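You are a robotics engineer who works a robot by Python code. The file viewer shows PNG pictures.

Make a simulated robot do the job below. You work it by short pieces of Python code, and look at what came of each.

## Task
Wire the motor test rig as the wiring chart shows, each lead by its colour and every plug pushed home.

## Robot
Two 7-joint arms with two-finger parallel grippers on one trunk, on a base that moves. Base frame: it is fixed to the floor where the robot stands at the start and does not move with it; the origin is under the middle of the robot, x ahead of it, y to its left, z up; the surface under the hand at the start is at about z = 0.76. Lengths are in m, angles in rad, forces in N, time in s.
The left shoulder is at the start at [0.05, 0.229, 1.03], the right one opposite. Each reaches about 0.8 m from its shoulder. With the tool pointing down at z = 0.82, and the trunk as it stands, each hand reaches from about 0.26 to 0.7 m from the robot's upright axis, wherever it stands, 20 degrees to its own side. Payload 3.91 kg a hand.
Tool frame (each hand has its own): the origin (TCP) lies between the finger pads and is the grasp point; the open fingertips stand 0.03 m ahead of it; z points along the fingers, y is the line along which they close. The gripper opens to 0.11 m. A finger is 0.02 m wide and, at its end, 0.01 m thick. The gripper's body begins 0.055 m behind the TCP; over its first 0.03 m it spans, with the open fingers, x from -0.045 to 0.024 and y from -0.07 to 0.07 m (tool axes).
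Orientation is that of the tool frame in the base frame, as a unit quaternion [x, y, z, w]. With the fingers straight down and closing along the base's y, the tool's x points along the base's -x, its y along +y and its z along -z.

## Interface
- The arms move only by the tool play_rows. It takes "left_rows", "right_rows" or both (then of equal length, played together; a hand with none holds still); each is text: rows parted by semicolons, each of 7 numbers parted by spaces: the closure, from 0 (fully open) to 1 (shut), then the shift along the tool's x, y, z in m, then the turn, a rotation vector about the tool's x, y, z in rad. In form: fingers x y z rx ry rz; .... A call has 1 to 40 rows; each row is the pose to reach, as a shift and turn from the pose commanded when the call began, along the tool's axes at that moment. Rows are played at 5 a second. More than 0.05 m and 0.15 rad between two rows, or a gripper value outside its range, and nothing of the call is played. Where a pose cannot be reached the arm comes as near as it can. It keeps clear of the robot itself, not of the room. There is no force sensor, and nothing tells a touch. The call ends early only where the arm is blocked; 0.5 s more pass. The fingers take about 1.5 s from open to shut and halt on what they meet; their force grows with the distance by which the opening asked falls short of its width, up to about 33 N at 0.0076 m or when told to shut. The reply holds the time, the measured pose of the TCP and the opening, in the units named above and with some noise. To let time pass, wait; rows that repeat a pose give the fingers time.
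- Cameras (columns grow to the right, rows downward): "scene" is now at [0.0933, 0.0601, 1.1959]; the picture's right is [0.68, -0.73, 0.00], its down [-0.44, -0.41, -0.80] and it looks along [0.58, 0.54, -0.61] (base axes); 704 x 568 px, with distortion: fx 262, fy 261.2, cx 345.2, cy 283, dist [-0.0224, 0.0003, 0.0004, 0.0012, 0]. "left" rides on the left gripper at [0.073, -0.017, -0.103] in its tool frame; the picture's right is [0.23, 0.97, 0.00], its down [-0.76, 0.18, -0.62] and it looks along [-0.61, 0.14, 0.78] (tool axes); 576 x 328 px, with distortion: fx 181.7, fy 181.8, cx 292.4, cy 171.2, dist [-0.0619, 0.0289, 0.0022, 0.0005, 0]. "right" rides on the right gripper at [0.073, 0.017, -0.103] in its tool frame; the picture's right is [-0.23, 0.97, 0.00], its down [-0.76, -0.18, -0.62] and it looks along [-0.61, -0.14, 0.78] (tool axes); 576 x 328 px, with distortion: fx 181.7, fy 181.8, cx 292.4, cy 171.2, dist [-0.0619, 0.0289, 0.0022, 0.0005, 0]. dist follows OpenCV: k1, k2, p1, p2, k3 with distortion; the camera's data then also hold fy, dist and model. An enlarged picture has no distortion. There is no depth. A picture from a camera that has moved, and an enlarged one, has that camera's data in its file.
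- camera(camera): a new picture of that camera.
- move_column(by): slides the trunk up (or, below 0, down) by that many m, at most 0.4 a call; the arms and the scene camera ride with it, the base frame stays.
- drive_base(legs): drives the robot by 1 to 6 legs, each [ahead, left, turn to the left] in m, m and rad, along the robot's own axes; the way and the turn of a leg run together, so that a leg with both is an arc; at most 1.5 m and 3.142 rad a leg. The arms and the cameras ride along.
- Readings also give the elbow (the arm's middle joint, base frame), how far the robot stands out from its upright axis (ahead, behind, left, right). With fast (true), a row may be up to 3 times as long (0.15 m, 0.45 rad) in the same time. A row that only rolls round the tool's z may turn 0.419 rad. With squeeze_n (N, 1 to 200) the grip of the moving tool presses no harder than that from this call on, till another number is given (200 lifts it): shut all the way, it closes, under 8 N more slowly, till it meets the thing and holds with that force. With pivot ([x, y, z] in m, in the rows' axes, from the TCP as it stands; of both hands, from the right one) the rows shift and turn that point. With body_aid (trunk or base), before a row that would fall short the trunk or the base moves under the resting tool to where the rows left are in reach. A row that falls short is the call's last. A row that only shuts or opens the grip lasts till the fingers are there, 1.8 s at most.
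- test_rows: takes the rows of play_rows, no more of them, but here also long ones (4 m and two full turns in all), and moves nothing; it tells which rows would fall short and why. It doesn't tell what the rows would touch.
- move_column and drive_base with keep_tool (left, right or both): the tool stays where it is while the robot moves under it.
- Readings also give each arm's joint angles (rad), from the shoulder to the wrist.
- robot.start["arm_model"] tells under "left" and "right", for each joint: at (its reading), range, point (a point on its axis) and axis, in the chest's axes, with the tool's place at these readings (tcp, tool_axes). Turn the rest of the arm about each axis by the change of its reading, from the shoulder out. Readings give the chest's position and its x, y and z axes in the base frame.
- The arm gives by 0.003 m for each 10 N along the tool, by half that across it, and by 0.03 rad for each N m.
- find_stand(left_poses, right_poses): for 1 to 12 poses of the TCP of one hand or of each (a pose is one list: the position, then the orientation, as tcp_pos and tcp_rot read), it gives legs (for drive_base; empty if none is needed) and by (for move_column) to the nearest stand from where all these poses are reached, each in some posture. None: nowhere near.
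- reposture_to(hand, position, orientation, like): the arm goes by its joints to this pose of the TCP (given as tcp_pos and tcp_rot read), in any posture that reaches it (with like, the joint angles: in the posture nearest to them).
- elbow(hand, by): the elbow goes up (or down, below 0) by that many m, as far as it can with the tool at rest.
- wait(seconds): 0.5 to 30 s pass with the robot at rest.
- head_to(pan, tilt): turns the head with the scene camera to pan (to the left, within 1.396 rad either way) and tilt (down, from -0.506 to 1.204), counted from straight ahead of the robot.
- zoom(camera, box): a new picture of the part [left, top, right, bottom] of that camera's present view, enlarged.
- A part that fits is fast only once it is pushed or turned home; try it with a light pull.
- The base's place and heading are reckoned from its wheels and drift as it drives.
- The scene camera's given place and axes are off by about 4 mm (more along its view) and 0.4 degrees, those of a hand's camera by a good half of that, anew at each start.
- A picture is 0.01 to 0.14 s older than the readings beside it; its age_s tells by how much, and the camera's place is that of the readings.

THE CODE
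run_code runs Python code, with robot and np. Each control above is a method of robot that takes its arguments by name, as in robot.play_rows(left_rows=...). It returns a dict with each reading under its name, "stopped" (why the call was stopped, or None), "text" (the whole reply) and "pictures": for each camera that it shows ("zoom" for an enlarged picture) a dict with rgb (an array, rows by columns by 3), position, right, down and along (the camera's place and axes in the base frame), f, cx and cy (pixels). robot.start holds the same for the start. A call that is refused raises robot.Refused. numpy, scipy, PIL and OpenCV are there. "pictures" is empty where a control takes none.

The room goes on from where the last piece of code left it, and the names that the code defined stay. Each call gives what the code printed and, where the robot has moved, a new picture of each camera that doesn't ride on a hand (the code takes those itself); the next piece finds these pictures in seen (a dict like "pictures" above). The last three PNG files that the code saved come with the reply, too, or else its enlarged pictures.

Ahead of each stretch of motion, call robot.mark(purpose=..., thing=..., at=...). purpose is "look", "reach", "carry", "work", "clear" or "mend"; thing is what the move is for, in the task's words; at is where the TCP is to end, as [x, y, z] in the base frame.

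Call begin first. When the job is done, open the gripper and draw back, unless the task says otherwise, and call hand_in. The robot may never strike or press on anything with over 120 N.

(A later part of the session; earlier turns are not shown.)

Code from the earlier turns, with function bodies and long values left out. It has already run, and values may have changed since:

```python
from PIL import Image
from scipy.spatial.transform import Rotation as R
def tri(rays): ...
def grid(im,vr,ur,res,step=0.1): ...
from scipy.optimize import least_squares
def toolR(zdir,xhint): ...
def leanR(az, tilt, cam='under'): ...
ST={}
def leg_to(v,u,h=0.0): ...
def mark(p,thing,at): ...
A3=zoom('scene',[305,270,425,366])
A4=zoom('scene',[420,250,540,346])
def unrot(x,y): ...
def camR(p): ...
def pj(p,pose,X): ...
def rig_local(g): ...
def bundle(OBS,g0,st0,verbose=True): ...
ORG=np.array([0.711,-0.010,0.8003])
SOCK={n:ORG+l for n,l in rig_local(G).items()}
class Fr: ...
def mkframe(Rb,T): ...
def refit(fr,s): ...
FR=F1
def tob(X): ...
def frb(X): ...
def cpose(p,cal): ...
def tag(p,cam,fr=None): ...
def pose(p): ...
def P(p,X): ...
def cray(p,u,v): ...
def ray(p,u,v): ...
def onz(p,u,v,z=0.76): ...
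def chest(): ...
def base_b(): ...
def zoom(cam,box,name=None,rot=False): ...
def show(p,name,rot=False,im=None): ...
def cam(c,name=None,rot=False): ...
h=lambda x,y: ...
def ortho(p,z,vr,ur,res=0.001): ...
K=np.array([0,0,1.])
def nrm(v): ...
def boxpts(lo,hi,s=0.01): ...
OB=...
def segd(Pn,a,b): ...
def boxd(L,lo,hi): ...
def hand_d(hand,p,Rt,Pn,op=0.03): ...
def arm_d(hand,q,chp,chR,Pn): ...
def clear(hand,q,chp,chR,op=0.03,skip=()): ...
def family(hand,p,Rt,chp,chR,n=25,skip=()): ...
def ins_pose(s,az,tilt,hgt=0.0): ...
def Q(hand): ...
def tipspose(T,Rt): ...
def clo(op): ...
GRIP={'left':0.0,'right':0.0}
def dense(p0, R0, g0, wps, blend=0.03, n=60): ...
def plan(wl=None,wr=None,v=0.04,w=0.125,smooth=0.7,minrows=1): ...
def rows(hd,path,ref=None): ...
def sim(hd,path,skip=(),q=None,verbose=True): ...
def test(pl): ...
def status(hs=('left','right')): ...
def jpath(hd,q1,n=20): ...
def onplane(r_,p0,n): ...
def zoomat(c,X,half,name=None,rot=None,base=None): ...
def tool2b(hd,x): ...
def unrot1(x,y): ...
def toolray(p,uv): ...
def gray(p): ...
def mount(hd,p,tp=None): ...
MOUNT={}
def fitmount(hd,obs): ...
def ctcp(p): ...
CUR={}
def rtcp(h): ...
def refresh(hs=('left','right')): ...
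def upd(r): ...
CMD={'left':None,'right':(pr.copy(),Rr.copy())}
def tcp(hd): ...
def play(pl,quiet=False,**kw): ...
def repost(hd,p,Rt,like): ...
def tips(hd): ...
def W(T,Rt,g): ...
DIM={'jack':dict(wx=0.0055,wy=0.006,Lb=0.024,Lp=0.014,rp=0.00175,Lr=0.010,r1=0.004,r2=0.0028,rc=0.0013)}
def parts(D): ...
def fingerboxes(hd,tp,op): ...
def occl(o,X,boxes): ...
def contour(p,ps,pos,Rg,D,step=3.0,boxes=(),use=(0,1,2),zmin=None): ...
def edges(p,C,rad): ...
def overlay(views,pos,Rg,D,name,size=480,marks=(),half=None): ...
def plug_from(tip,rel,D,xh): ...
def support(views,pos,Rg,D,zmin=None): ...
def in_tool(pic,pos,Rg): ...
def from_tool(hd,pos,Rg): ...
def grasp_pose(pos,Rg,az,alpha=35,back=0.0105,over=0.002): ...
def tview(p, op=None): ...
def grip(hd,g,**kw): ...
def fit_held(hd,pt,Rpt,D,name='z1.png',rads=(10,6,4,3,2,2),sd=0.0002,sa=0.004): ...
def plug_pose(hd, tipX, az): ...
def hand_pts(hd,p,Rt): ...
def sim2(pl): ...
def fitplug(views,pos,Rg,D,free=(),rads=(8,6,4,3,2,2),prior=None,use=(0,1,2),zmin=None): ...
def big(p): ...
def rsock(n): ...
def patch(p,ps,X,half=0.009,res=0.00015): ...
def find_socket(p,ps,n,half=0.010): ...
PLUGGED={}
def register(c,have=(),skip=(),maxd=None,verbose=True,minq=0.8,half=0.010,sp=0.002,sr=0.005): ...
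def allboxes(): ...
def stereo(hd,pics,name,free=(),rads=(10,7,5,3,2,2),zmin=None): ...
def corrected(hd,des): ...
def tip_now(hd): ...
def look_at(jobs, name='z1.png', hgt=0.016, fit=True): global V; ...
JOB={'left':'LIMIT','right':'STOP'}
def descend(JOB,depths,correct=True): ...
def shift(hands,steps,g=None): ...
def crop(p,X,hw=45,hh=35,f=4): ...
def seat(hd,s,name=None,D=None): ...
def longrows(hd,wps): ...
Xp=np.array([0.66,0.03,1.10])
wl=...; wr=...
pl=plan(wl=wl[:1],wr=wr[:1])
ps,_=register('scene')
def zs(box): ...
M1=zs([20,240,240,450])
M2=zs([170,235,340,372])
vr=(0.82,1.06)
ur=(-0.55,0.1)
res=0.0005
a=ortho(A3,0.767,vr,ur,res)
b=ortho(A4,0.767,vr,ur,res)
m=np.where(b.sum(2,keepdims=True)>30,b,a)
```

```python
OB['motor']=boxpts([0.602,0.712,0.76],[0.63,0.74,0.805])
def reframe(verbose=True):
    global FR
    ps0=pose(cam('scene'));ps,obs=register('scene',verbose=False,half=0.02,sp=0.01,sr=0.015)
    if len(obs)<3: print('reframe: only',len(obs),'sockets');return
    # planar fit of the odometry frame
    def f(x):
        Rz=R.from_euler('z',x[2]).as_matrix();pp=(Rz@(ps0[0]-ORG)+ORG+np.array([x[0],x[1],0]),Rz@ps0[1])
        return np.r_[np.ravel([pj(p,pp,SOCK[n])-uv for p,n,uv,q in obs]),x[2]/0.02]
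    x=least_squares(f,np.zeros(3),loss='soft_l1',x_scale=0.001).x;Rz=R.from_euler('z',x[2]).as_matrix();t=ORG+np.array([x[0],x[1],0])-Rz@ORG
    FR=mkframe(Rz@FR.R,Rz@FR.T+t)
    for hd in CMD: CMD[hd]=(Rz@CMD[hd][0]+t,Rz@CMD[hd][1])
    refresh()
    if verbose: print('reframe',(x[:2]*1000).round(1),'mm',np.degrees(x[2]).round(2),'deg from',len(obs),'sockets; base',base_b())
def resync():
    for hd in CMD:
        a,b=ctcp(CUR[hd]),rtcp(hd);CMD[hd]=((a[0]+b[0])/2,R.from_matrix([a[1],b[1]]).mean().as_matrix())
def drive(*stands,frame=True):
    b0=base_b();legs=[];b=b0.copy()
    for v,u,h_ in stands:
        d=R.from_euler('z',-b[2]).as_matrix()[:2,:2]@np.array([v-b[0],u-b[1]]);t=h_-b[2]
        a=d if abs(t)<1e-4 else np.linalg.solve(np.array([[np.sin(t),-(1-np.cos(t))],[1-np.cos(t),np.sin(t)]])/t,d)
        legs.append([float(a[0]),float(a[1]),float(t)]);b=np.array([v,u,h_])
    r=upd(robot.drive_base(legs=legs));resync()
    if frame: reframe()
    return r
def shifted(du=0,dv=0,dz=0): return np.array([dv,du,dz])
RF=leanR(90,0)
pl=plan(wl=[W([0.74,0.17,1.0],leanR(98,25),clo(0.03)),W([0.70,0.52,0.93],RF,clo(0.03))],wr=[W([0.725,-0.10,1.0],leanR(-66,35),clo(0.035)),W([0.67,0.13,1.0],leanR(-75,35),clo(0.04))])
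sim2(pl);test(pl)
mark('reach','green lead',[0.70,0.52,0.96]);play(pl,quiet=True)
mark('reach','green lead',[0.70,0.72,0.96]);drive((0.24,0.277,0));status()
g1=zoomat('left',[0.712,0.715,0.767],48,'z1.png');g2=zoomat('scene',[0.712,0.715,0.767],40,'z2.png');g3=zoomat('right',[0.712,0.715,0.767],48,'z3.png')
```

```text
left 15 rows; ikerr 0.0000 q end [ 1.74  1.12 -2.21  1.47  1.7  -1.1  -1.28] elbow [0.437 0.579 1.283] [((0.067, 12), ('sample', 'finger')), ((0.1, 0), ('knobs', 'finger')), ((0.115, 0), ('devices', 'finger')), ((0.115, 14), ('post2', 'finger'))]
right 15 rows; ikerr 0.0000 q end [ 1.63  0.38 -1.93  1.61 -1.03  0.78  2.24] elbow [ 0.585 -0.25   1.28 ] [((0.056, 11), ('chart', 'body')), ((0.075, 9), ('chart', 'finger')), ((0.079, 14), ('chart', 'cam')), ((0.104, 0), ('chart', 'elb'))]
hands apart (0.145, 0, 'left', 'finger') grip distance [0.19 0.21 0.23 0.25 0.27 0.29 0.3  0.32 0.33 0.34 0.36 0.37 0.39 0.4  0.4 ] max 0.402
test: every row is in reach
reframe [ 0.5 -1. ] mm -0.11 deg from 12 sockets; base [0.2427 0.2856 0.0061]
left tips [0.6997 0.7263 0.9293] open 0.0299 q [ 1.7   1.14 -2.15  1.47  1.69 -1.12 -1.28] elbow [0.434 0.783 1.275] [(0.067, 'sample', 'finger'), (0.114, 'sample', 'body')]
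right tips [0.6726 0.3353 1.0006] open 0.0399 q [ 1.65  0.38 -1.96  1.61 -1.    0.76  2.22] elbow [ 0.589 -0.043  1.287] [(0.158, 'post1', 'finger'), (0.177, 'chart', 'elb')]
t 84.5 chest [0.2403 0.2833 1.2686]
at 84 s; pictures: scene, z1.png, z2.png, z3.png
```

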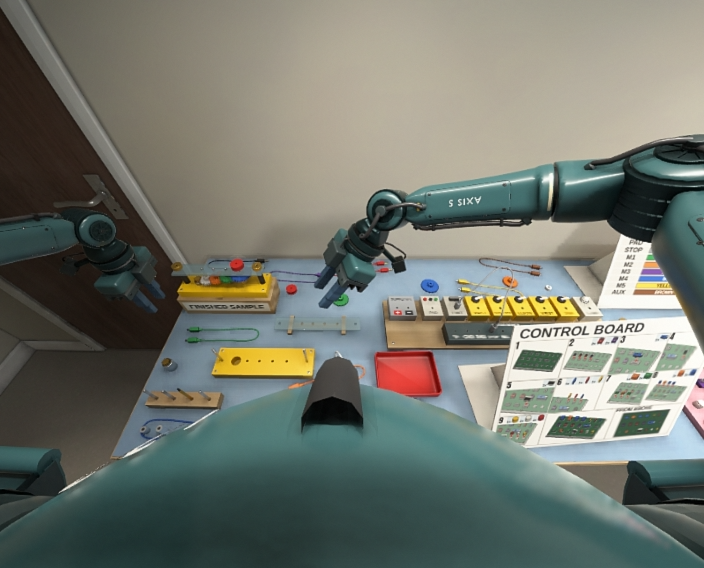

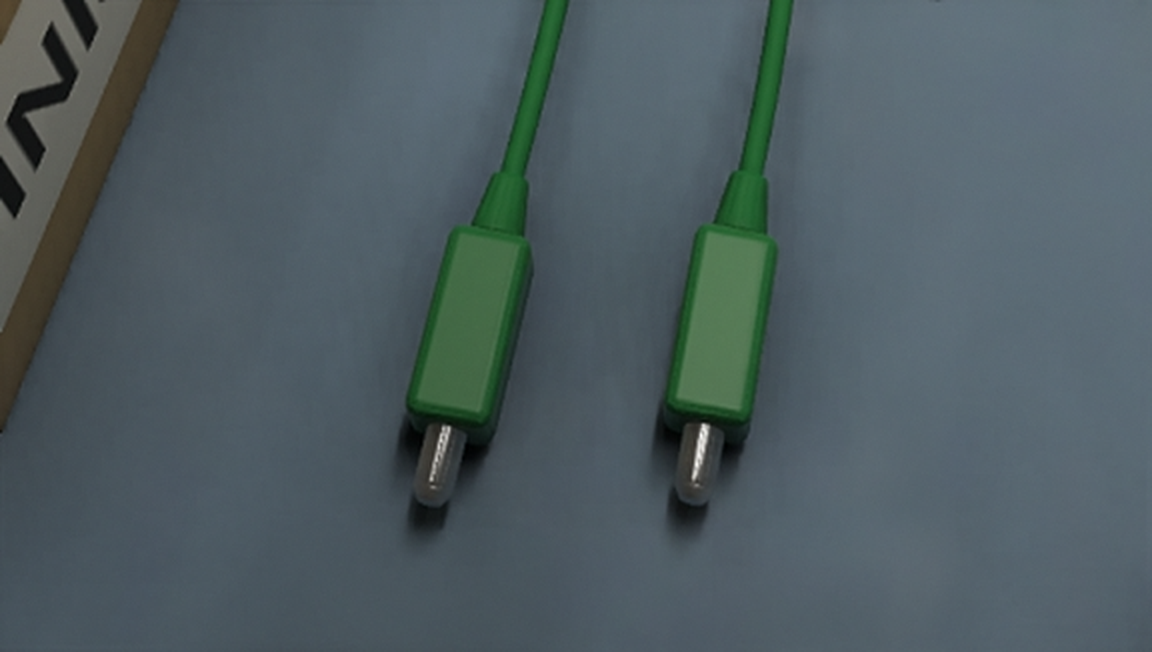

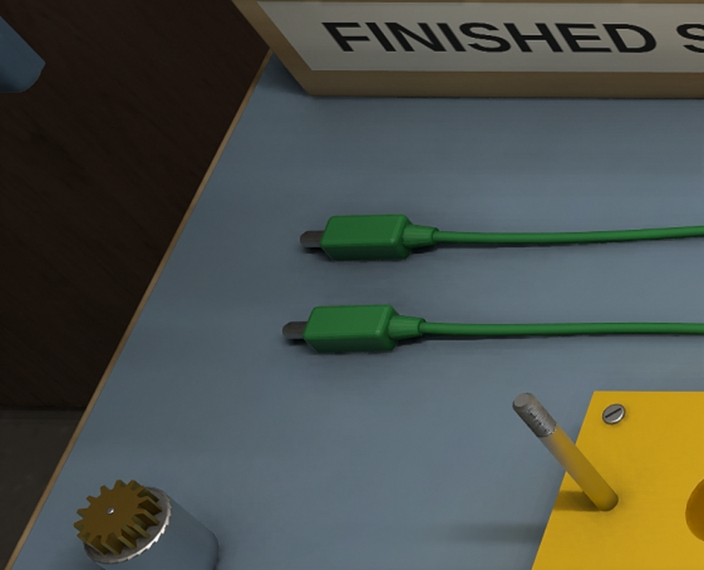

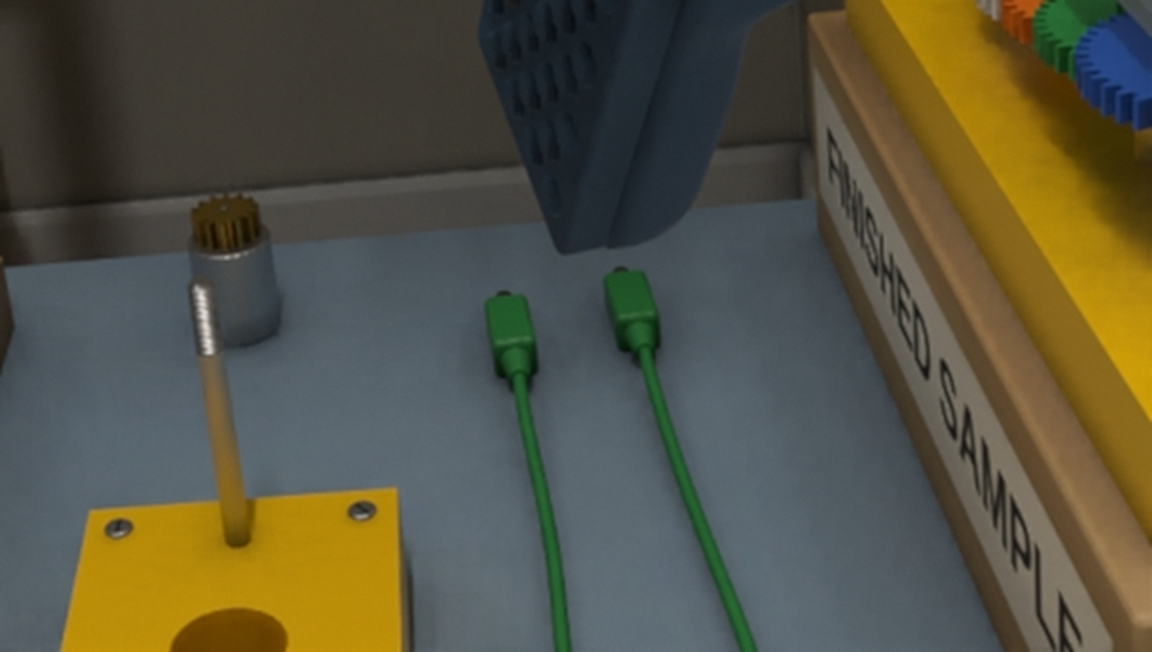

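```python
DIM['dc']=dict(DIM['jack']);DIM['dc'].update(Lp=0.010,rp=0.00275)
tip,e1=tri([ray(g1,*unrot(694,500)),ray(g2,285,331)]);rel,e2=tri([ray(g1,*unrot(749,176)),ray(g2,422,328),ray(g3,*unrot(518,373))]);print(tip,rel,e1,e2)
pos,Rg=plug_from(tip,rel,DIM['dc'],K)
vw=[(p,pose(p),[]) for p in(g1,g2)]
o=fitplug(vw,pos,Rg,DIM['dc'],free=('wx','wy','Lb','Lp','rp','Lr','r1','r2'),rads=(6,4,3,3,2,2));print(o[0],o[1][:,2],o[1][:,0],{k:round(float(v)*1000,2) for k,v in o[2].items()},support(vw,*o[:3]))
overlay(vw+[(g3,pose(g3),[])],*o[:3],'z1.png')
```

```text
[0.6932 0.7325 0.765 ] [0.6948 0.6888 0.7676] [0.0015043037484188636, 0.0015043037484188547] [0.00163566250638071, 0.0021415949320610314, 0.0018320187176615289]
[0.6933 0.7226 0.7678] [-0.0034  0.9962 -0.0875] [-0.119   0.0865  0.9891] {'wx': 6.35, 'wy': 5.99, 'Lb': 27.86, 'Lp': 11.45, 'rp': 1.63, 'Lr': 10.55, 'r1': 4.18, 'r2': 2.65, 'rc': 1.3} 0.4619742732243131
at 84 s; pictures: z1.png
```

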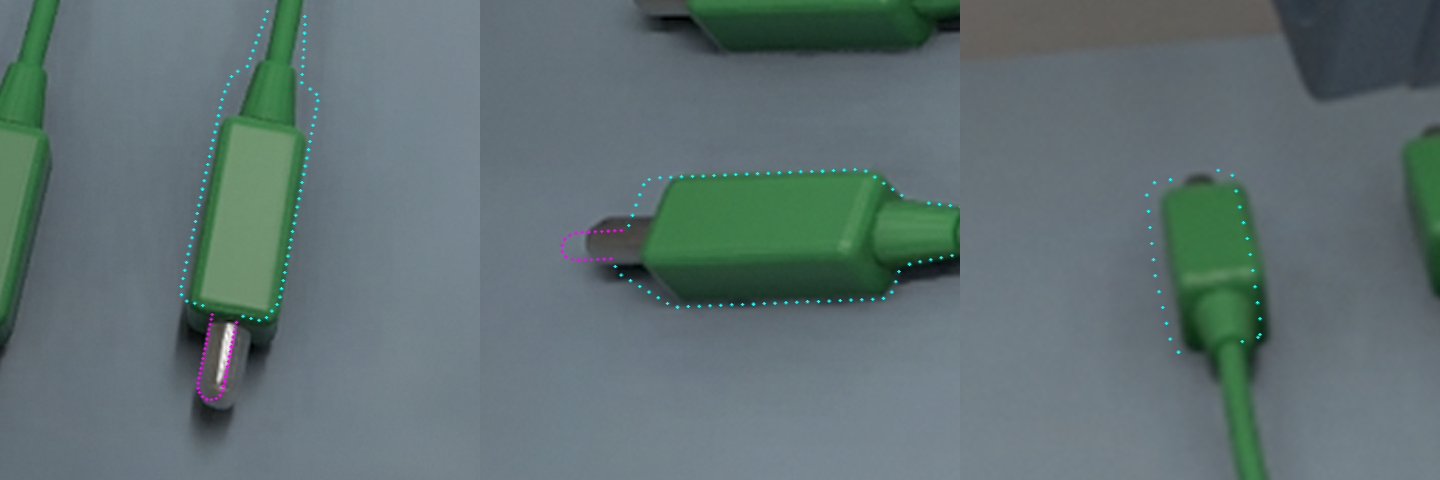

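```python
def aimed(p,X,uv):
    # pose of picture p, turned a little so that X shows at uv
    o,M=pose(p);a=M@cray(p,*uv);b=nrm(X-o);return o,R.from_rotvec(np.cross(a,b)).as_matrix()@M
def fitplug(views,pos,Rg,D,free=(),rads=(8,6,4,3,2,2),prior=None,use=(0,1,2),zmin=None,loose=0,ret_views=False):
    D=dict(D);pos=np.array(pos,float);views=list(views);nv=len(views)-1 if loose else 0;acc=np.zeros((len(views),2));nf=len(free)
    for rad in rads:
        data=[];fs=max(0.7,rad/3)
        for iv,(p,ps,bx) in enumerate(views):
            C=contour(p,ps,pos,Rg,D,boxes=bx,use=use,zmin=zmin)
            if len(C)<3: continue
            e,w=edges(p,C,rad);data.append((iv,p,ps,np.array([c[0] for c in C]),np.array([c[1] for c in C]),np.array([c[2] for c in C]),np.array([c[3] for c in C]),np.array([c[5] for c in C]),e,w))
        def vp(ps,iv,x): return (ps[0]+ps[1][:,:2]@x[6+nf+2*iv-2:6+nf+2*iv],ps[1]) if loose and iv else ps
        def f(x):
            D2=dict(D)
            for i,k in enumerate(free): D2[k]=D[k]+x[6+i]
            PT=parts(D2);off=np.cumsum([0]+[len(a) for a in PT]);AP=np.concatenate(PT);R2=Rg@R.from_rotvec(x[3:6]).as_matrix();p2=pos+x[:3];res=[]
            for iv,p,ps,k,a,b,t,n,e,w in data:
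                X=AP[off[k]+a]*(1-t[:,None])+AP[off[k]+b]*t[:,None];r=((pj(p,vp(ps,iv,x),X@R2.T+p2)-e)*n).sum(1)
                res.append(w*np.sign(r)*fs*np.sqrt(np.log1p((r/fs)**2)))
            res.append(np.r_[x[:3]/0.004,x[3:6]/0.15,x[6:6+nf]/0.001]*0.5)
            if loose: res.append((x[6+nf:]+acc[1:].ravel())/loose)
            if prior: res.append(prior(p2,R2))
            return np.concatenate(res)
        s=least_squares(f,np.zeros(6+nf+2*nv),x_scale=np.r_[[.001]*3,[.03]*3,[.0003]*(nf+2*nv)],max_nfev=15);x=s.x
        pos=pos+x[:3];Rg=Rg@R.from_rotvec(x[3:6]).as_matrix()
        for i,k in enumerate(free): D[k]+=x[6+i]
        if loose: acc[1:]+=x[6+nf:].reshape(-1,2);views=[(p,vp(ps,iv,x),bx) for iv,(p,ps,bx) in enumerate(views)]
    return pos,Rg,D,views
ZT=0.760
def flat(D): return lambda p,G_:np.r_[(p[2]-ZT-D['wx'])/0.0001,G_[2,2]/0.004,G_[2,1]/0.004]
def lying(p,tipuv,reluv,D):
    a=onz(p,*tipuv,z=ZT+D['wx']);b=onz(p,*reluv,z=ZT+D['wx']);z=nrm(a-b);c=(a+b)/2
    return c+z*(D['Lb']+D['Lr']-D['Lp'])/2,toolR(z,K),np.linalg.norm(a-b)
pos,Rg,L_=lying(g1,unrot(694,505),unrot(749,174),DIM['dc']);print(pos,L_)
Xr=pos-Rg[:,2]*0.034
DIM['dc'].update(Lb=0.025,Lp=0.0095)
vw=[(g1,pose(g1),[]),(g2,aimed(g2,Xr,(422,328)),[]),(g3,aimed(g3,Xr,unrot(518,373)),[])]
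o=fitplug(vw,pos,Rg,DIM['dc'],free=('wx','wy','Lb','Lp','rp','Lr','r1','r2'),rads=(6,4,3,3,2,2),prior=flat(DIM['dc']),loose=0.002);print(o[0],o[1][:,2],o[1][:,0],{k:round(float(v)*1000,2) for k,v in o[2].items()},support(o[3],*o[:3]))
overlay(o[3],*o[:3],'z1.png')
```

```text
[0.6921 0.7238 0.7657] 0.04509146752050865
[0.6924 0.7246 0.7657] [-0.0357  0.9994 -0.0004] [0.0009 0.0005 1.    ] {'wx': 5.86, 'wy': 5.93, 'Lb': 25.0, 'Lp': 9.86, 'rp': 2.74, 'Lr': 9.11, 'r1': 4.22, 'r2': 2.81, 'rc': 1.3} 0.8240993127343373
at 84 s; pictures: z1.png
```

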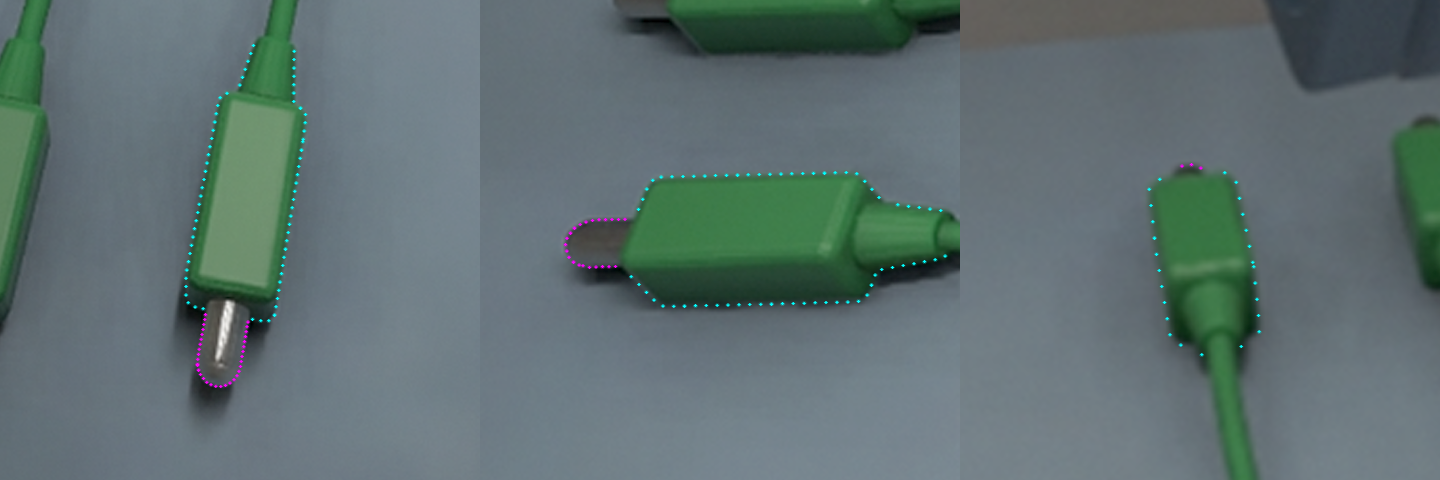

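```python
DIM['dc'].update(wx=0.0059,wy=0.0059,Lb=0.025,Lp=0.0099,rp=0.00275,Lr=0.009,r1=0.0042,r2=0.0028)
def pick_pose(pos,Rg,D,lean=0,cam_front=True,edge=0.009,roll=0,lift=0.0008):
    # lean: degrees from the vertical, + over the cable side, - over the pin side; edge: where the fingers' rear edge crosses the plug's axis
    d_=nrm(Rg[:,2]*[1,1,0]);t=np.radians(lean);z=np.sin(t)*d_-np.cos(t)*K;xf=np.cos(t)*d_+np.sin(t)*K
    hT=ZT+lift+0.01*abs(np.sin(t));E=pos-edge*d_;E[2]=ZT+D['wx'];C=E+0.01*xf;T=C+z*(hT-C[2])/z[2]
    Rt=toolR(z,xf if cam_front else -xf)
    if roll:
        Rr_=R.from_rotvec(d_*np.radians(roll)).as_matrix();T=E+Rr_@(T-E);Rt=Rr_@Rt
    return T,Rt
def refit_lying(hd,pos,Rg,D,name='z1.png',rads=(14,9,6,4,3,2),half=48):
    # pos, Rg in the commanded frame
    g=zoomat(hd,pos-Rg[:,2]*0.01,half);cp,cR=tcp(hd);ps=(cp+cR@MOUNT[hd][0],cR@MOUNT[hd][1])
    o=fitplug([(g,ps,fingerboxes(hd,tcp(hd),ST[hd+'_opening']))],pos,Rg,D,rads=rads,prior=flat(D))
    o2=fitplug(o[3],o[0],o[1],D,rads=(2,2),prior=lambda p,G_:np.r_[G_[2,2]/0.004,G_[2,1]/0.004])
    print('moved mm',((o[0]-pos)*1000).round(1),'dir',o[1][:,2].round(3),'support %.2f'%support(o[3],*o[:3]),'height by size %.1f'%((o2[0][2]-o[0][2])*1000))
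    if name: overlay(o[3],*o[:3],name,size=600)
    return o[0],o[1]
D=DIM['dc'];pos,Rg=from_tool('left',*in_tool(g1,o[0],o[1]));print(pos)
T,Rt=pick_pose(pos,Rg,D)
pl=plan(wl=[W(T+K*0.018,Rt,clo(0.026))],v=0.033);sim('left',pl['left']);test(pl)
mark('reach','green lead, first plug',T-0.03*Rt[:,2]);play(pl)
pos,Rg=refit_lying('left',pos,Rg,D)
```

```text
[0.6933 0.7252 0.7654]
left 7 rows; ikerr 0.0000 q end [ 1.32  0.93 -2.16  1.17  1.76 -0.79 -1.33] elbow [0.478 0.751 1.208] [((0.019, 4), ('sample', 'body')), ((0.031, 6), ('motor', 'finger')), ((0.048, 6), ('sample', 'wrist')), ((0.054, 2), ('sample', 'finger'))]
test: every row is in reach
left end err mm [ 0.3 -2.3  0.6] cam [-0.1 -1.7  0.6] deg [ 0.03  0.16 -0.07]
moved mm [-0.3  2.1  0.5] dir [-0.034  0.999  0.004] support 0.70 height by size -1.5
at 86 s; pictures: scene, z1.png
```

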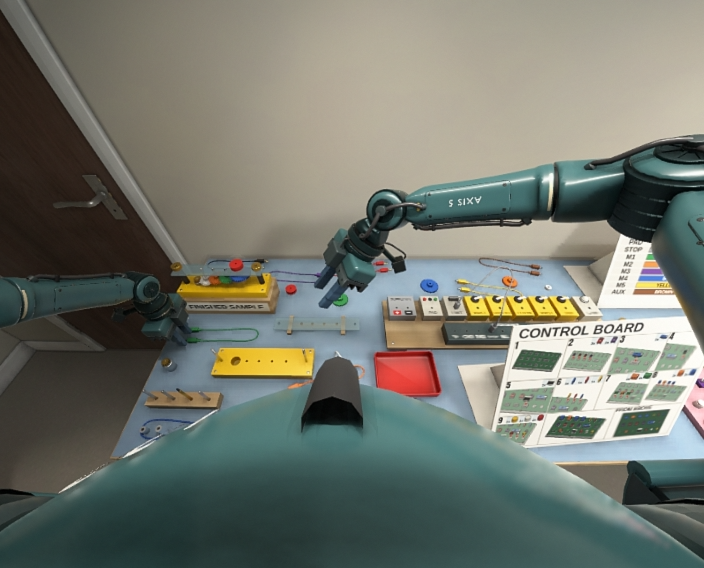

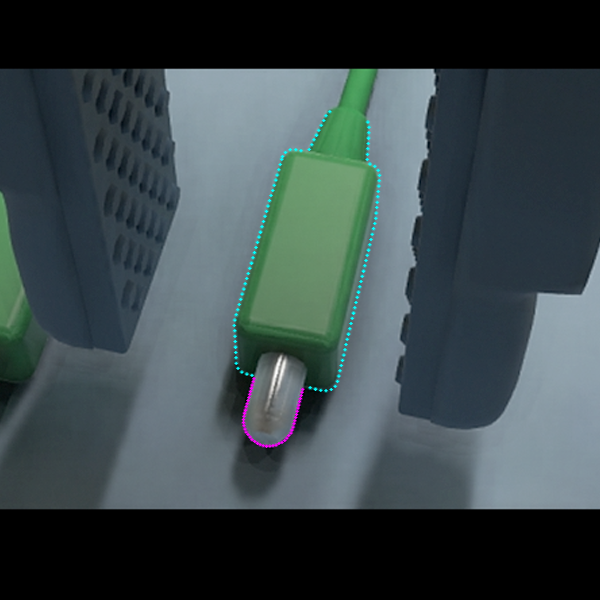

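```python
def do_pick(hd,pos,Rg,D,name='z1.png',dz=0.0,**kw):
    T,Rt=pick_pose(pos,Rg,D,**kw);T=T+K*dz
    pl=plan(**{'w'+hd[0]:[W(T,Rt,GRIP[hd])]},v=0.01);pl[hd].append(W(T,Rt,1.0));play(pl)
    p0,R0=tcp(hd);o=fit_held(hd,R0.T@(pos-p0),R0.T@Rg,D,name);return o
def shaped(hd,wps,v=0.2,boxes=(1.0,1.2),wmax=0.6):
    Pd,Qd,g=dense(*tcp(hd),GRIP[hd],wps)
    c=np.maximum(np.linalg.norm(np.diff(Pd,axis=0),axis=1)/v,np.linalg.norm((R.from_quat(Qd[:-1]).inv()*R.from_quat(Qd[1:])).as_rotvec(),axis=1)/wmax)
    S=np.r_[0,np.cumsum(c+1e-9)];dt=0.01;Tt=S[-1]+sum(boxes);t=np.arange(0,Tt+0.21,dt);A=np.concatenate([Pd,Qd,g[:,None]],1)
    B=np.stack([np.interp(t,S,A[:,i]) for i in range(8)],1)
    for b in boxes:
        n=int(round(b/dt));B=np.stack([np.convolve(np.r_[np.full(n-1,B[0,i]),B[:,i]],np.ones(n)/n,'valid') for i in range(8)],1)
    B=B[20::20];B[-1]=A[-1];return [(b[:3],R.from_quat(b[3:7]).as_matrix(),float(np.clip(b[7],0,1))) for b in B]
def pad(pl):
    n=max(len(p) for p in pl.values());return {hd:p+[p[-1]]*(n-len(p)) for hd,p in pl.items()}
do_pick('left',pos,Rg,D,dz=-0.0005)
Rt=tcp('left')[1];T0=tips('left')
pl=plan(wl=[W(T0+K*0.06,Rt,1),W([0.705,0.76,0.98],Rt,1),W([0.72,0.805,1.105],Rt,1)],v=0.028);sim('left',pl['left']);test(pl)
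mark('carry','green lead',pl['left'][-1][0]);play(pl)
g2=zoomat('scene',[0.72,0.72,0.9],90,'z2.png');g3=zoomat('right',[0.72,0.72,0.83],70,'z3.png')
```

```text
left end err mm [ 1.1 -0.3  0.1] cam [ 0.3 -2.6 -0. ] deg [ 0.03  0.16 -0.05]
left held: front [-1.79 -0.22 24.44] alpha 90.3 side -0.3 support 0.83 open 0.0109
left 15 rows; ikerr 0.0000 q end [ 1.94  1.17 -1.94  1.22  1.71 -1.6  -1.52] elbow [0.42  0.79  1.313] [((0.02, 2), ('sample', 'body')), ((0.037, 0), ('motor', 'finger')), ((0.044, 0), ('sample', 'wrist')), ((0.049, 0), ('motor', 'body'))]
test: every row is in reach
left end err mm [ 0.9 -2.2  0.7] cam [-0.3 -2.3  0.7] deg [ 0.03  0.16 -0.05]
at 92 s; pictures: scene, z1.png, z2.png, z3.png
```

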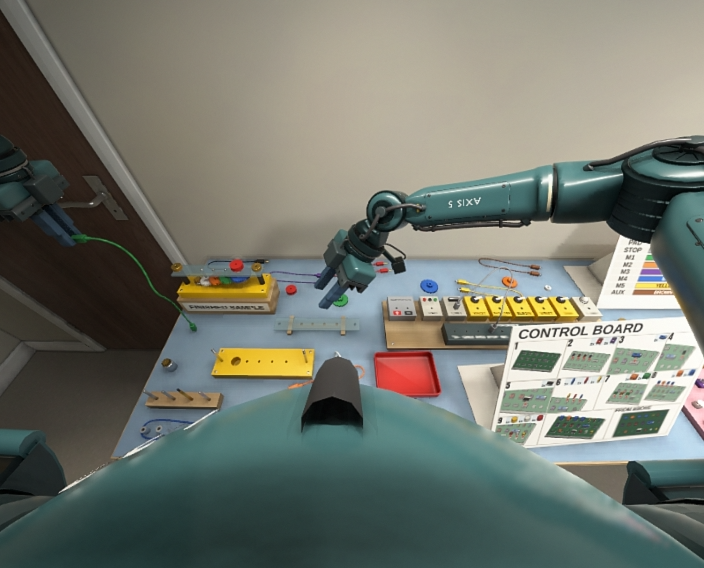

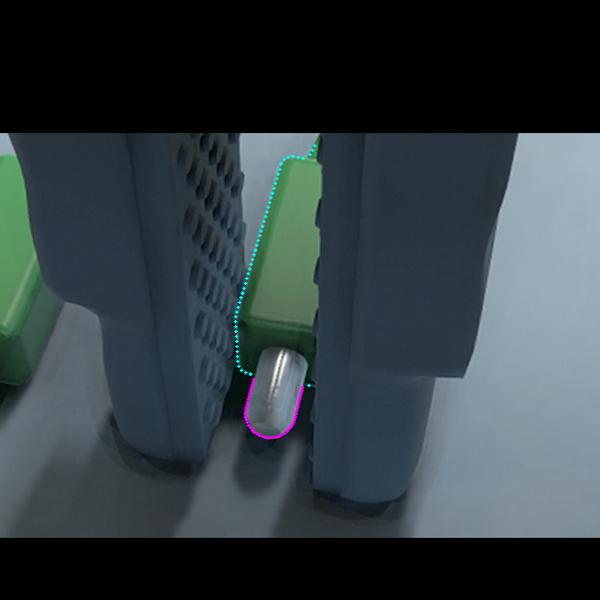

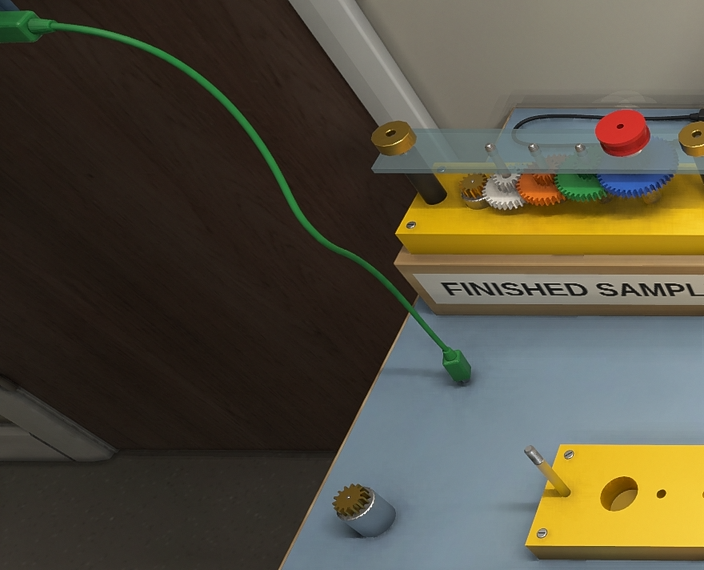

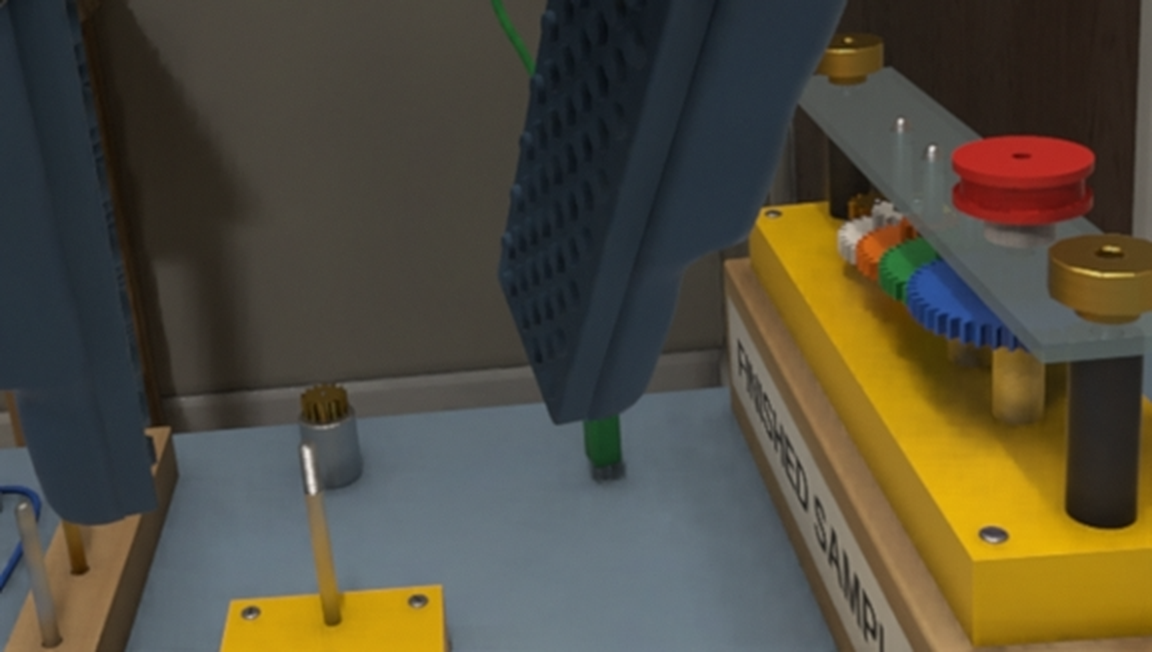

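```python
print(onz(g2,463,384,0.76))
T0=tips('left');Rt=tcp('left')[1]
pa=shaped('left',[W(T0+K*0.125,Rt,1),W([0.675,0.53,1.27],Rt,1)],v=0.2);sim('left',pa);test({'left':pa})
mark('carry','green lead',pa[-1][0]);play({'left':pa})
Xg=np.array([0.683,0.447,0.945])
ims=[]
for i in range(3):
    p=zoomat('right',Xg,55);ims.append(p['rgb'][::-1,::-1])
Image.fromarray(np.concatenate(ims,1)).save('z1.png')
b=zoomat('scene',Xg,35,'z2.png')
```

```text
[0.726  0.7181 0.76  ]
left 22 rows; ikerr 0.0000 q end [ 2.21  0.84 -1.74  1.65  2.02 -1.85 -0.71] elbow [0.469 0.729 1.399] [((0.212, 0), ('sample', 'finger')), ((0.29, 0), ('sample', 'body')), ((0.31, 0), ('rods', 'finger')), ((0.314, 0), ('motor', 'finger'))]
test: every row is in reach
left end err mm [ 0.2 -2.3 -0.6] cam [-0.1 -1.7 -0.2] deg [ 0.03  0.16 -0.05]
at 97 s; pictures: scene, z1.png, z2.png
```

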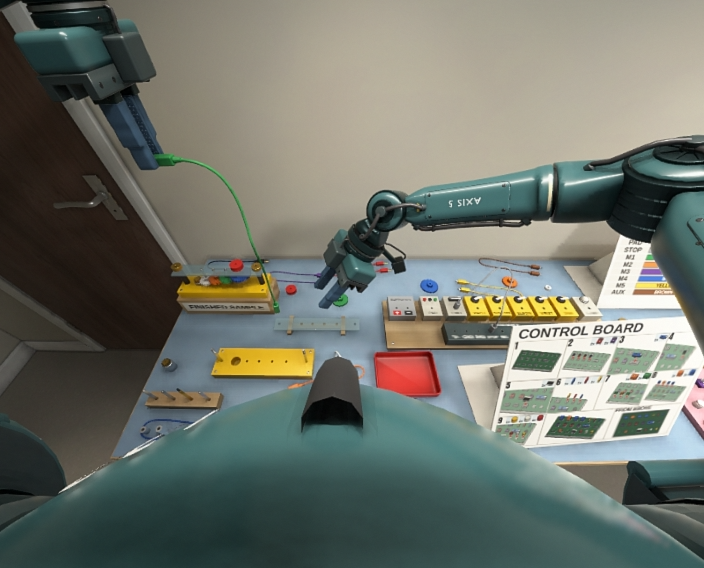

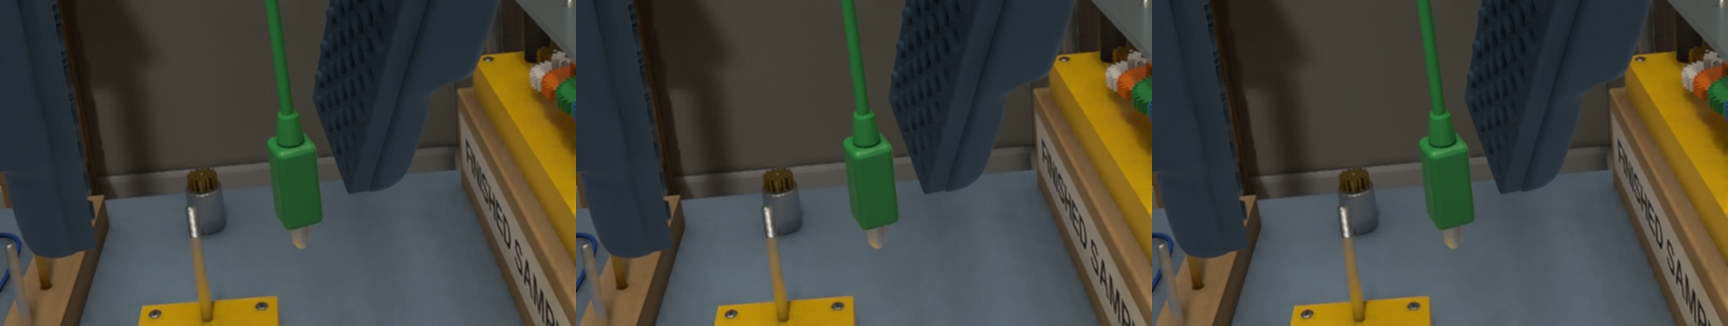

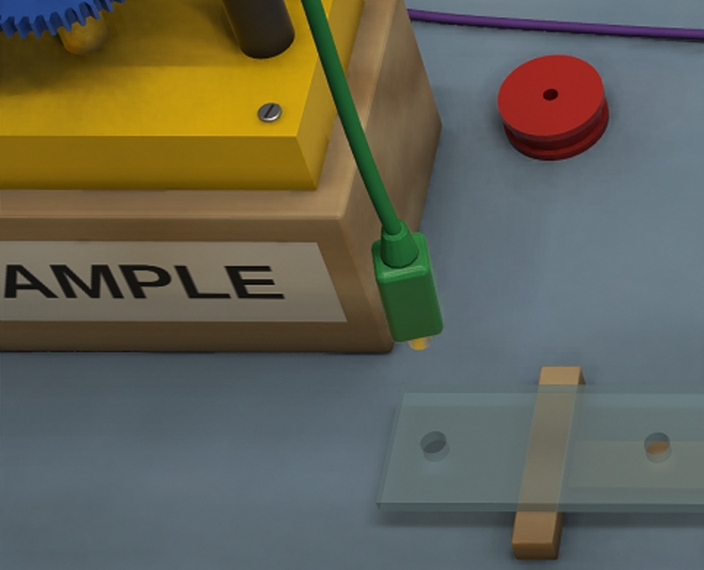

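```python
def hang_fit(hd,a,ca,b,cb,D,name='z1.png'):
    rel,e=tri([ray(a,*ca[1]),ray(b,*cb[1])]);o_,d_=ray(a,*ca[1]);rel=o_+d_*((rel-o_)@d_);pb=aimed(b,rel,cb[1])
    tip,e2=tri([ray(a,*ca[0]),(pb[0],pb[1]@cray(b,*cb[0]))]);z=nrm(tip-rel);pos0=rel+z*(D['Lb']+D['Lr']);best=None
    for az in(0,22,45,67):
        o=fitplug([(a,pose(a),[]),(b,pb,[])],pos0,toolR(z,[np.cos(np.radians(az)),np.sin(np.radians(az)),0]),D,rads=(6,4,3,2,2),loose=0.0015);s=support(o[3],*o[:3])
        if best is None or s>best[0]: best=(s,o)
    s,o=best;az=np.degrees(np.arctan2(o[1][1,0],o[1][0,0]))%90
    print('hanging',o[0].round(4),'axis',o[1][:,2].round(3),'faces at %.0f'%az,'support %.2f'%s,'ray gap mm',np.round(e[0]*2000,1))
    if name: overlay(o[3],*o[:3],name,size=400)
    return from_tool(hd,*in_tool(a,o[0],o[1]))+(az,)
def pick_az(faces,want,lim=22):
    dlt=(faces-want+45)%90-45;return want+np.clip(dlt,-lim,lim)
def approach(hd,pos,Rg,D,az,alpha=35,back=0.0115,over=0.002,op=0.034,name='z2.png',stand=0.035):
    T,Rt=grasp_pose(pos,Rg,az,alpha,back,over);e=nrm(-Rt[:,2]*[1,1,0])
    wps=[W(T+stand*nrm(e+0.6*K),Rt,clo(op)),W(T,Rt,clo(op))]
    pl=plan(**{'w'+hd[0]:wps},v=0.025);sim2(pl);test(pl);play(pl)
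    pt,Rpt=Rt.T@(pos-tcp(hd)[0]),Rt.T@Rg;g=zoomat(hd,tool2b(hd,pt-Rpt[:,2]*0.007),48)
    o=fitplug([tview(g)],pt,Rpt,D,rads=(14,10,6,4,3,2));print('expected',(pt*1000).round(1),'seen',(o[0]*1000).round(1),'alpha %.1f'%np.degrees(np.arctan2(o[1][0,2],o[1][2,2])),'support %.2f'%support([tview(g)],*o[:3]))
    overlay([tview(g)],*o[:3],name,size=500);return pt,Rpt,o
a=p
pos,Rg,fa=hang_fit('right',a,(unrot1(301,247),unrot1(286,114)),b,((419,347),(394,228)),D)
mark('reach','green lead, second plug',pos+np.array([0,-0.017,0.036]))
pt,Rpt,o=approach('right',pos,Rg,D,pick_az(fa,-78))
```

```text
hanging [0.6851 0.4398 0.9295] axis [-0.005  0.069 -0.998] faces at 18 support 0.68 ray gap mm 1.1
right 7 rows; ikerr 0.0000 q end [ 1.43  0.05 -1.9   1.19 -0.96  0.75  2.06] elbow [0.597 0.058 1.219] [((0.095, 6), ('sample', 'finger')), ((0.101, 6), ('post1', 'finger')), ((0.134, 6), ('sample', 'body')), ((0.146, 6), ('chart', 'elb'))]
hands apart (0.21, 6, 'right', 'wrist') grip distance [0.34 0.33 0.33 0.33 0.34 0.34 0.34] max 0.344
test: every row is in reach
right end err mm [ 1.2 -0.  -0.2] cam [1.  0.5 0.1] deg [ 0.01 -0.08  0.26]
expected [ 8.2 -0.  38.3] seen [10.2  1.6 38.1] alpha 39.0 support 0.67
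at 100 s; pictures: scene, z1.png, z2.png
```

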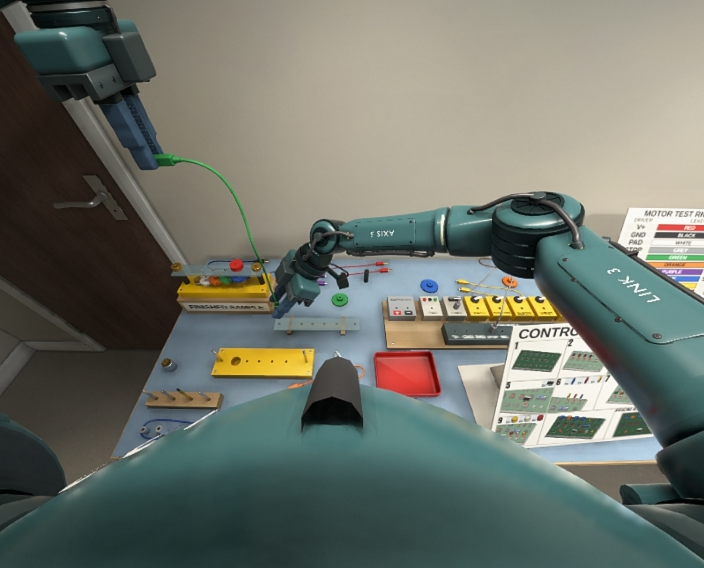

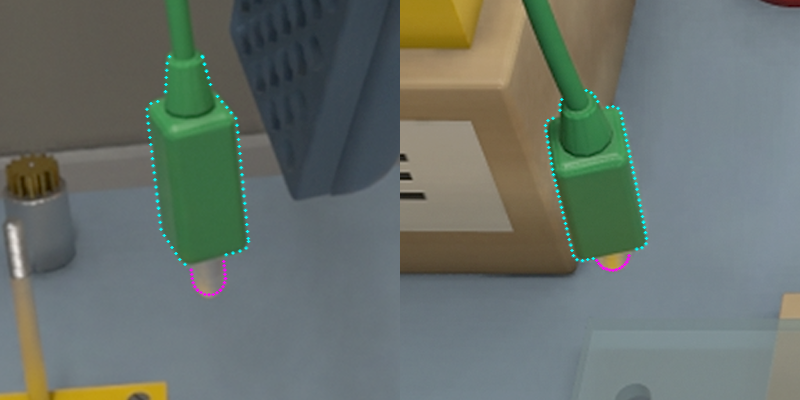

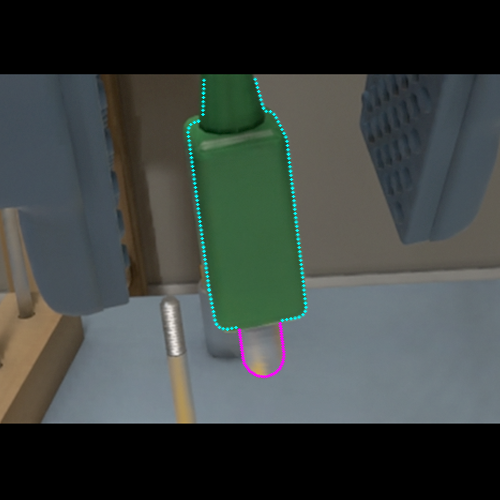

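```python
grip('right',1.0)
fit_held('right',(pt+o[0])/2,Rpt,D,None)
du=base_b()[1]-0.0
RI=plug_pose('right',np.zeros(3),-70)[1]
pl=plan(wl=[W([0.71,-0.01+du,1.10],leanR(92,40),1)],wr=[W([0.715,-0.138+du,0.99],RI,1)])
sim2(pl);test(pl)
mark('carry','green lead',pl['right'][-1][0]);play(pl,quiet=True)
# clearance along the sidestep
chp,chR=chest();print(min(clear(hd,Q(hd),chp-np.array([0,s,0]),chR,0.012)[0] for s in np.linspace(0,du,8) for hd in CMD))
```

```text
right held: front [10.02 -0.41 38.32] alpha 35.1 side 0.4 support 0.60 open 0.0107
left 10 rows; ikerr 0.0000 q end [ 1.68  0.61 -1.72  1.73  2.02 -0.86 -0.59] elbow [0.552 0.674 1.296] [((0.251, 9), ('sample', 'cam')), ((0.271, 9), ('post1', 'finger')), ((0.284, 6), ('sample', 'finger')), ((0.286, 9), ('sample', 'body'))]
right 10 rows; ikerr 0.0000 q end [ 1.57  0.76 -1.88  1.48 -0.9   1.09  1.69] elbow [ 0.53  -0.146  1.263] [((0.103, 0), ('post1', 'finger')), ((0.109, 0), ('sample', 'finger')), ((0.111, 9), ('chart', 'body')), ((0.13, 8), ('chart', 'cam'))]
hands apart (0.12, 8, 'right', 'body') grip distance [0.34 0.32 0.29 0.27 0.25 0.23 0.21 0.19 0.18 0.18] max 0.337
test: every row is in reach
(0.074, 'chart', 'body')
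at 104 s; pictures: scene, 435_zoom.png
```

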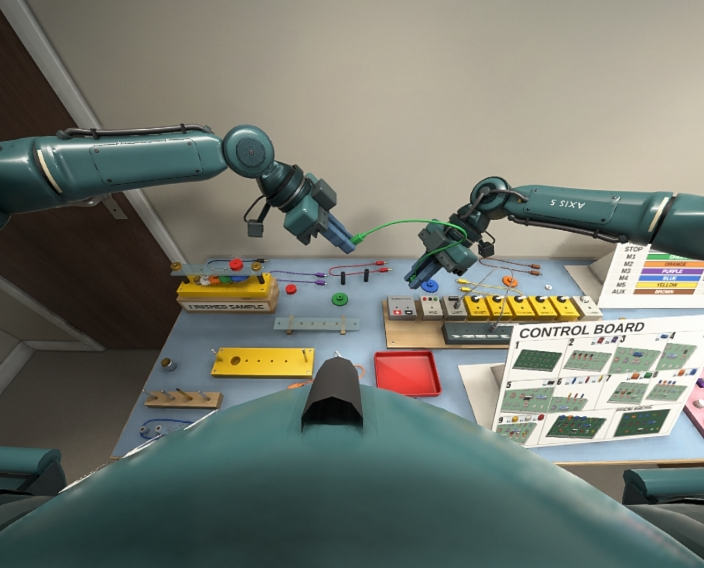

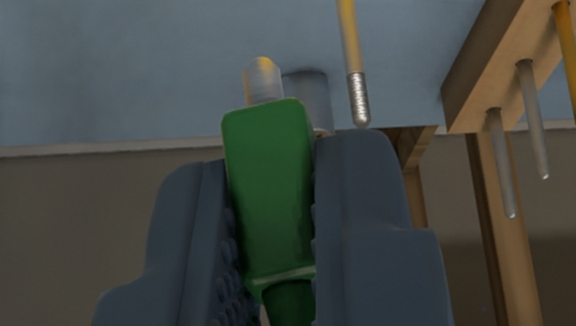

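```python
mark('carry','green lead to M1',[0.715,-0.15,1.015]);drive((0.242,0.0,0))
azR=-64
pR,RR=plug_pose('right',SOCK['M1']+K*0.016,azR)
pl=plan(wl=[W([0.715,0.0,1.04],leanR(95,45),1),W([0.715,-0.02,1.0],leanR(95,48),1)],wr=[(pR+np.array([-0.003,-0.015,0.07]),RR,1),(pR,RR,1)],v=0.028)
sim2(pl);test(pl)
mark('carry','green lead to M1',pR);play(pl);status()
a=cam('left','z1.png',True);b=cam('right','z2.png',True);c=zoomat('scene',[0.74,-0.11,0.93],70,'z3.png')
```

```text
reframe [0.8 1.9] mm -0.03 deg from 10 sockets; base [ 0.2363 -0.0012 -0.0014]
left 8 rows; ikerr 0.0000 q end [ 1.43  0.61 -1.77  1.68  1.96 -0.58 -0.73] elbow [0.551 0.391 1.227] [((0.077, 7), ('chart', 'body')), ((0.099, 6), ('chart', 'finger')), ((0.128, 7), ('chart', 'wrist')), ((0.148, 7), ('chart', 'cam'))]
right 8 rows; ikerr 0.0000 q end [ 1.25  0.58 -1.88  1.14 -0.91  1.03  1.36] elbow [ 0.545 -0.382  1.177] [((0.033, 7), ('driver', 'finger')), ((0.041, 7), ('chart', 'elb')), ((0.044, 7), ('chart', 'fore')), ((0.047, 7), ('devices', 'finger'))]
hands apart (0.119, 0, 'right', 'body') grip distance [0.18 0.19 0.2  0.2  0.21 0.2  0.2  0.2 ] max 0.206
test: every row is in reach
left end err mm [ 0.7  0.1 -0.4] cam [-0.  -1.  -0.6] deg [ 0.42 -0.06 -0.07]
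right end err mm [ 1.9 -0.3 -0.5] cam [ 1.2 -1.2 -0.3] deg [0.22 0.2  0.04]
left tips [ 0.715 -0.02   1.   ] open 0.0108 q [ 1.44  0.61 -1.78  1.68  1.96 -0.58 -0.73] elbow [0.553 0.391 1.228] [(0.078, 'chart', 'body'), (0.101, 'chart', 'finger')]
right tips [ 0.7091 -0.1351  0.8388] open 0.0106 q [ 1.25  0.57 -1.88  1.13 -0.9   1.03  1.35] elbow [ 0.543 -0.383  1.173] [(0.032, 'driver', 'finger'), (0.04, 'chart', 'elb')]
t 109.1 chest [ 0.2396 -0.0009  1.2676]
at 109 s; pictures: scene, z1.png, z2.png, z3.png
```

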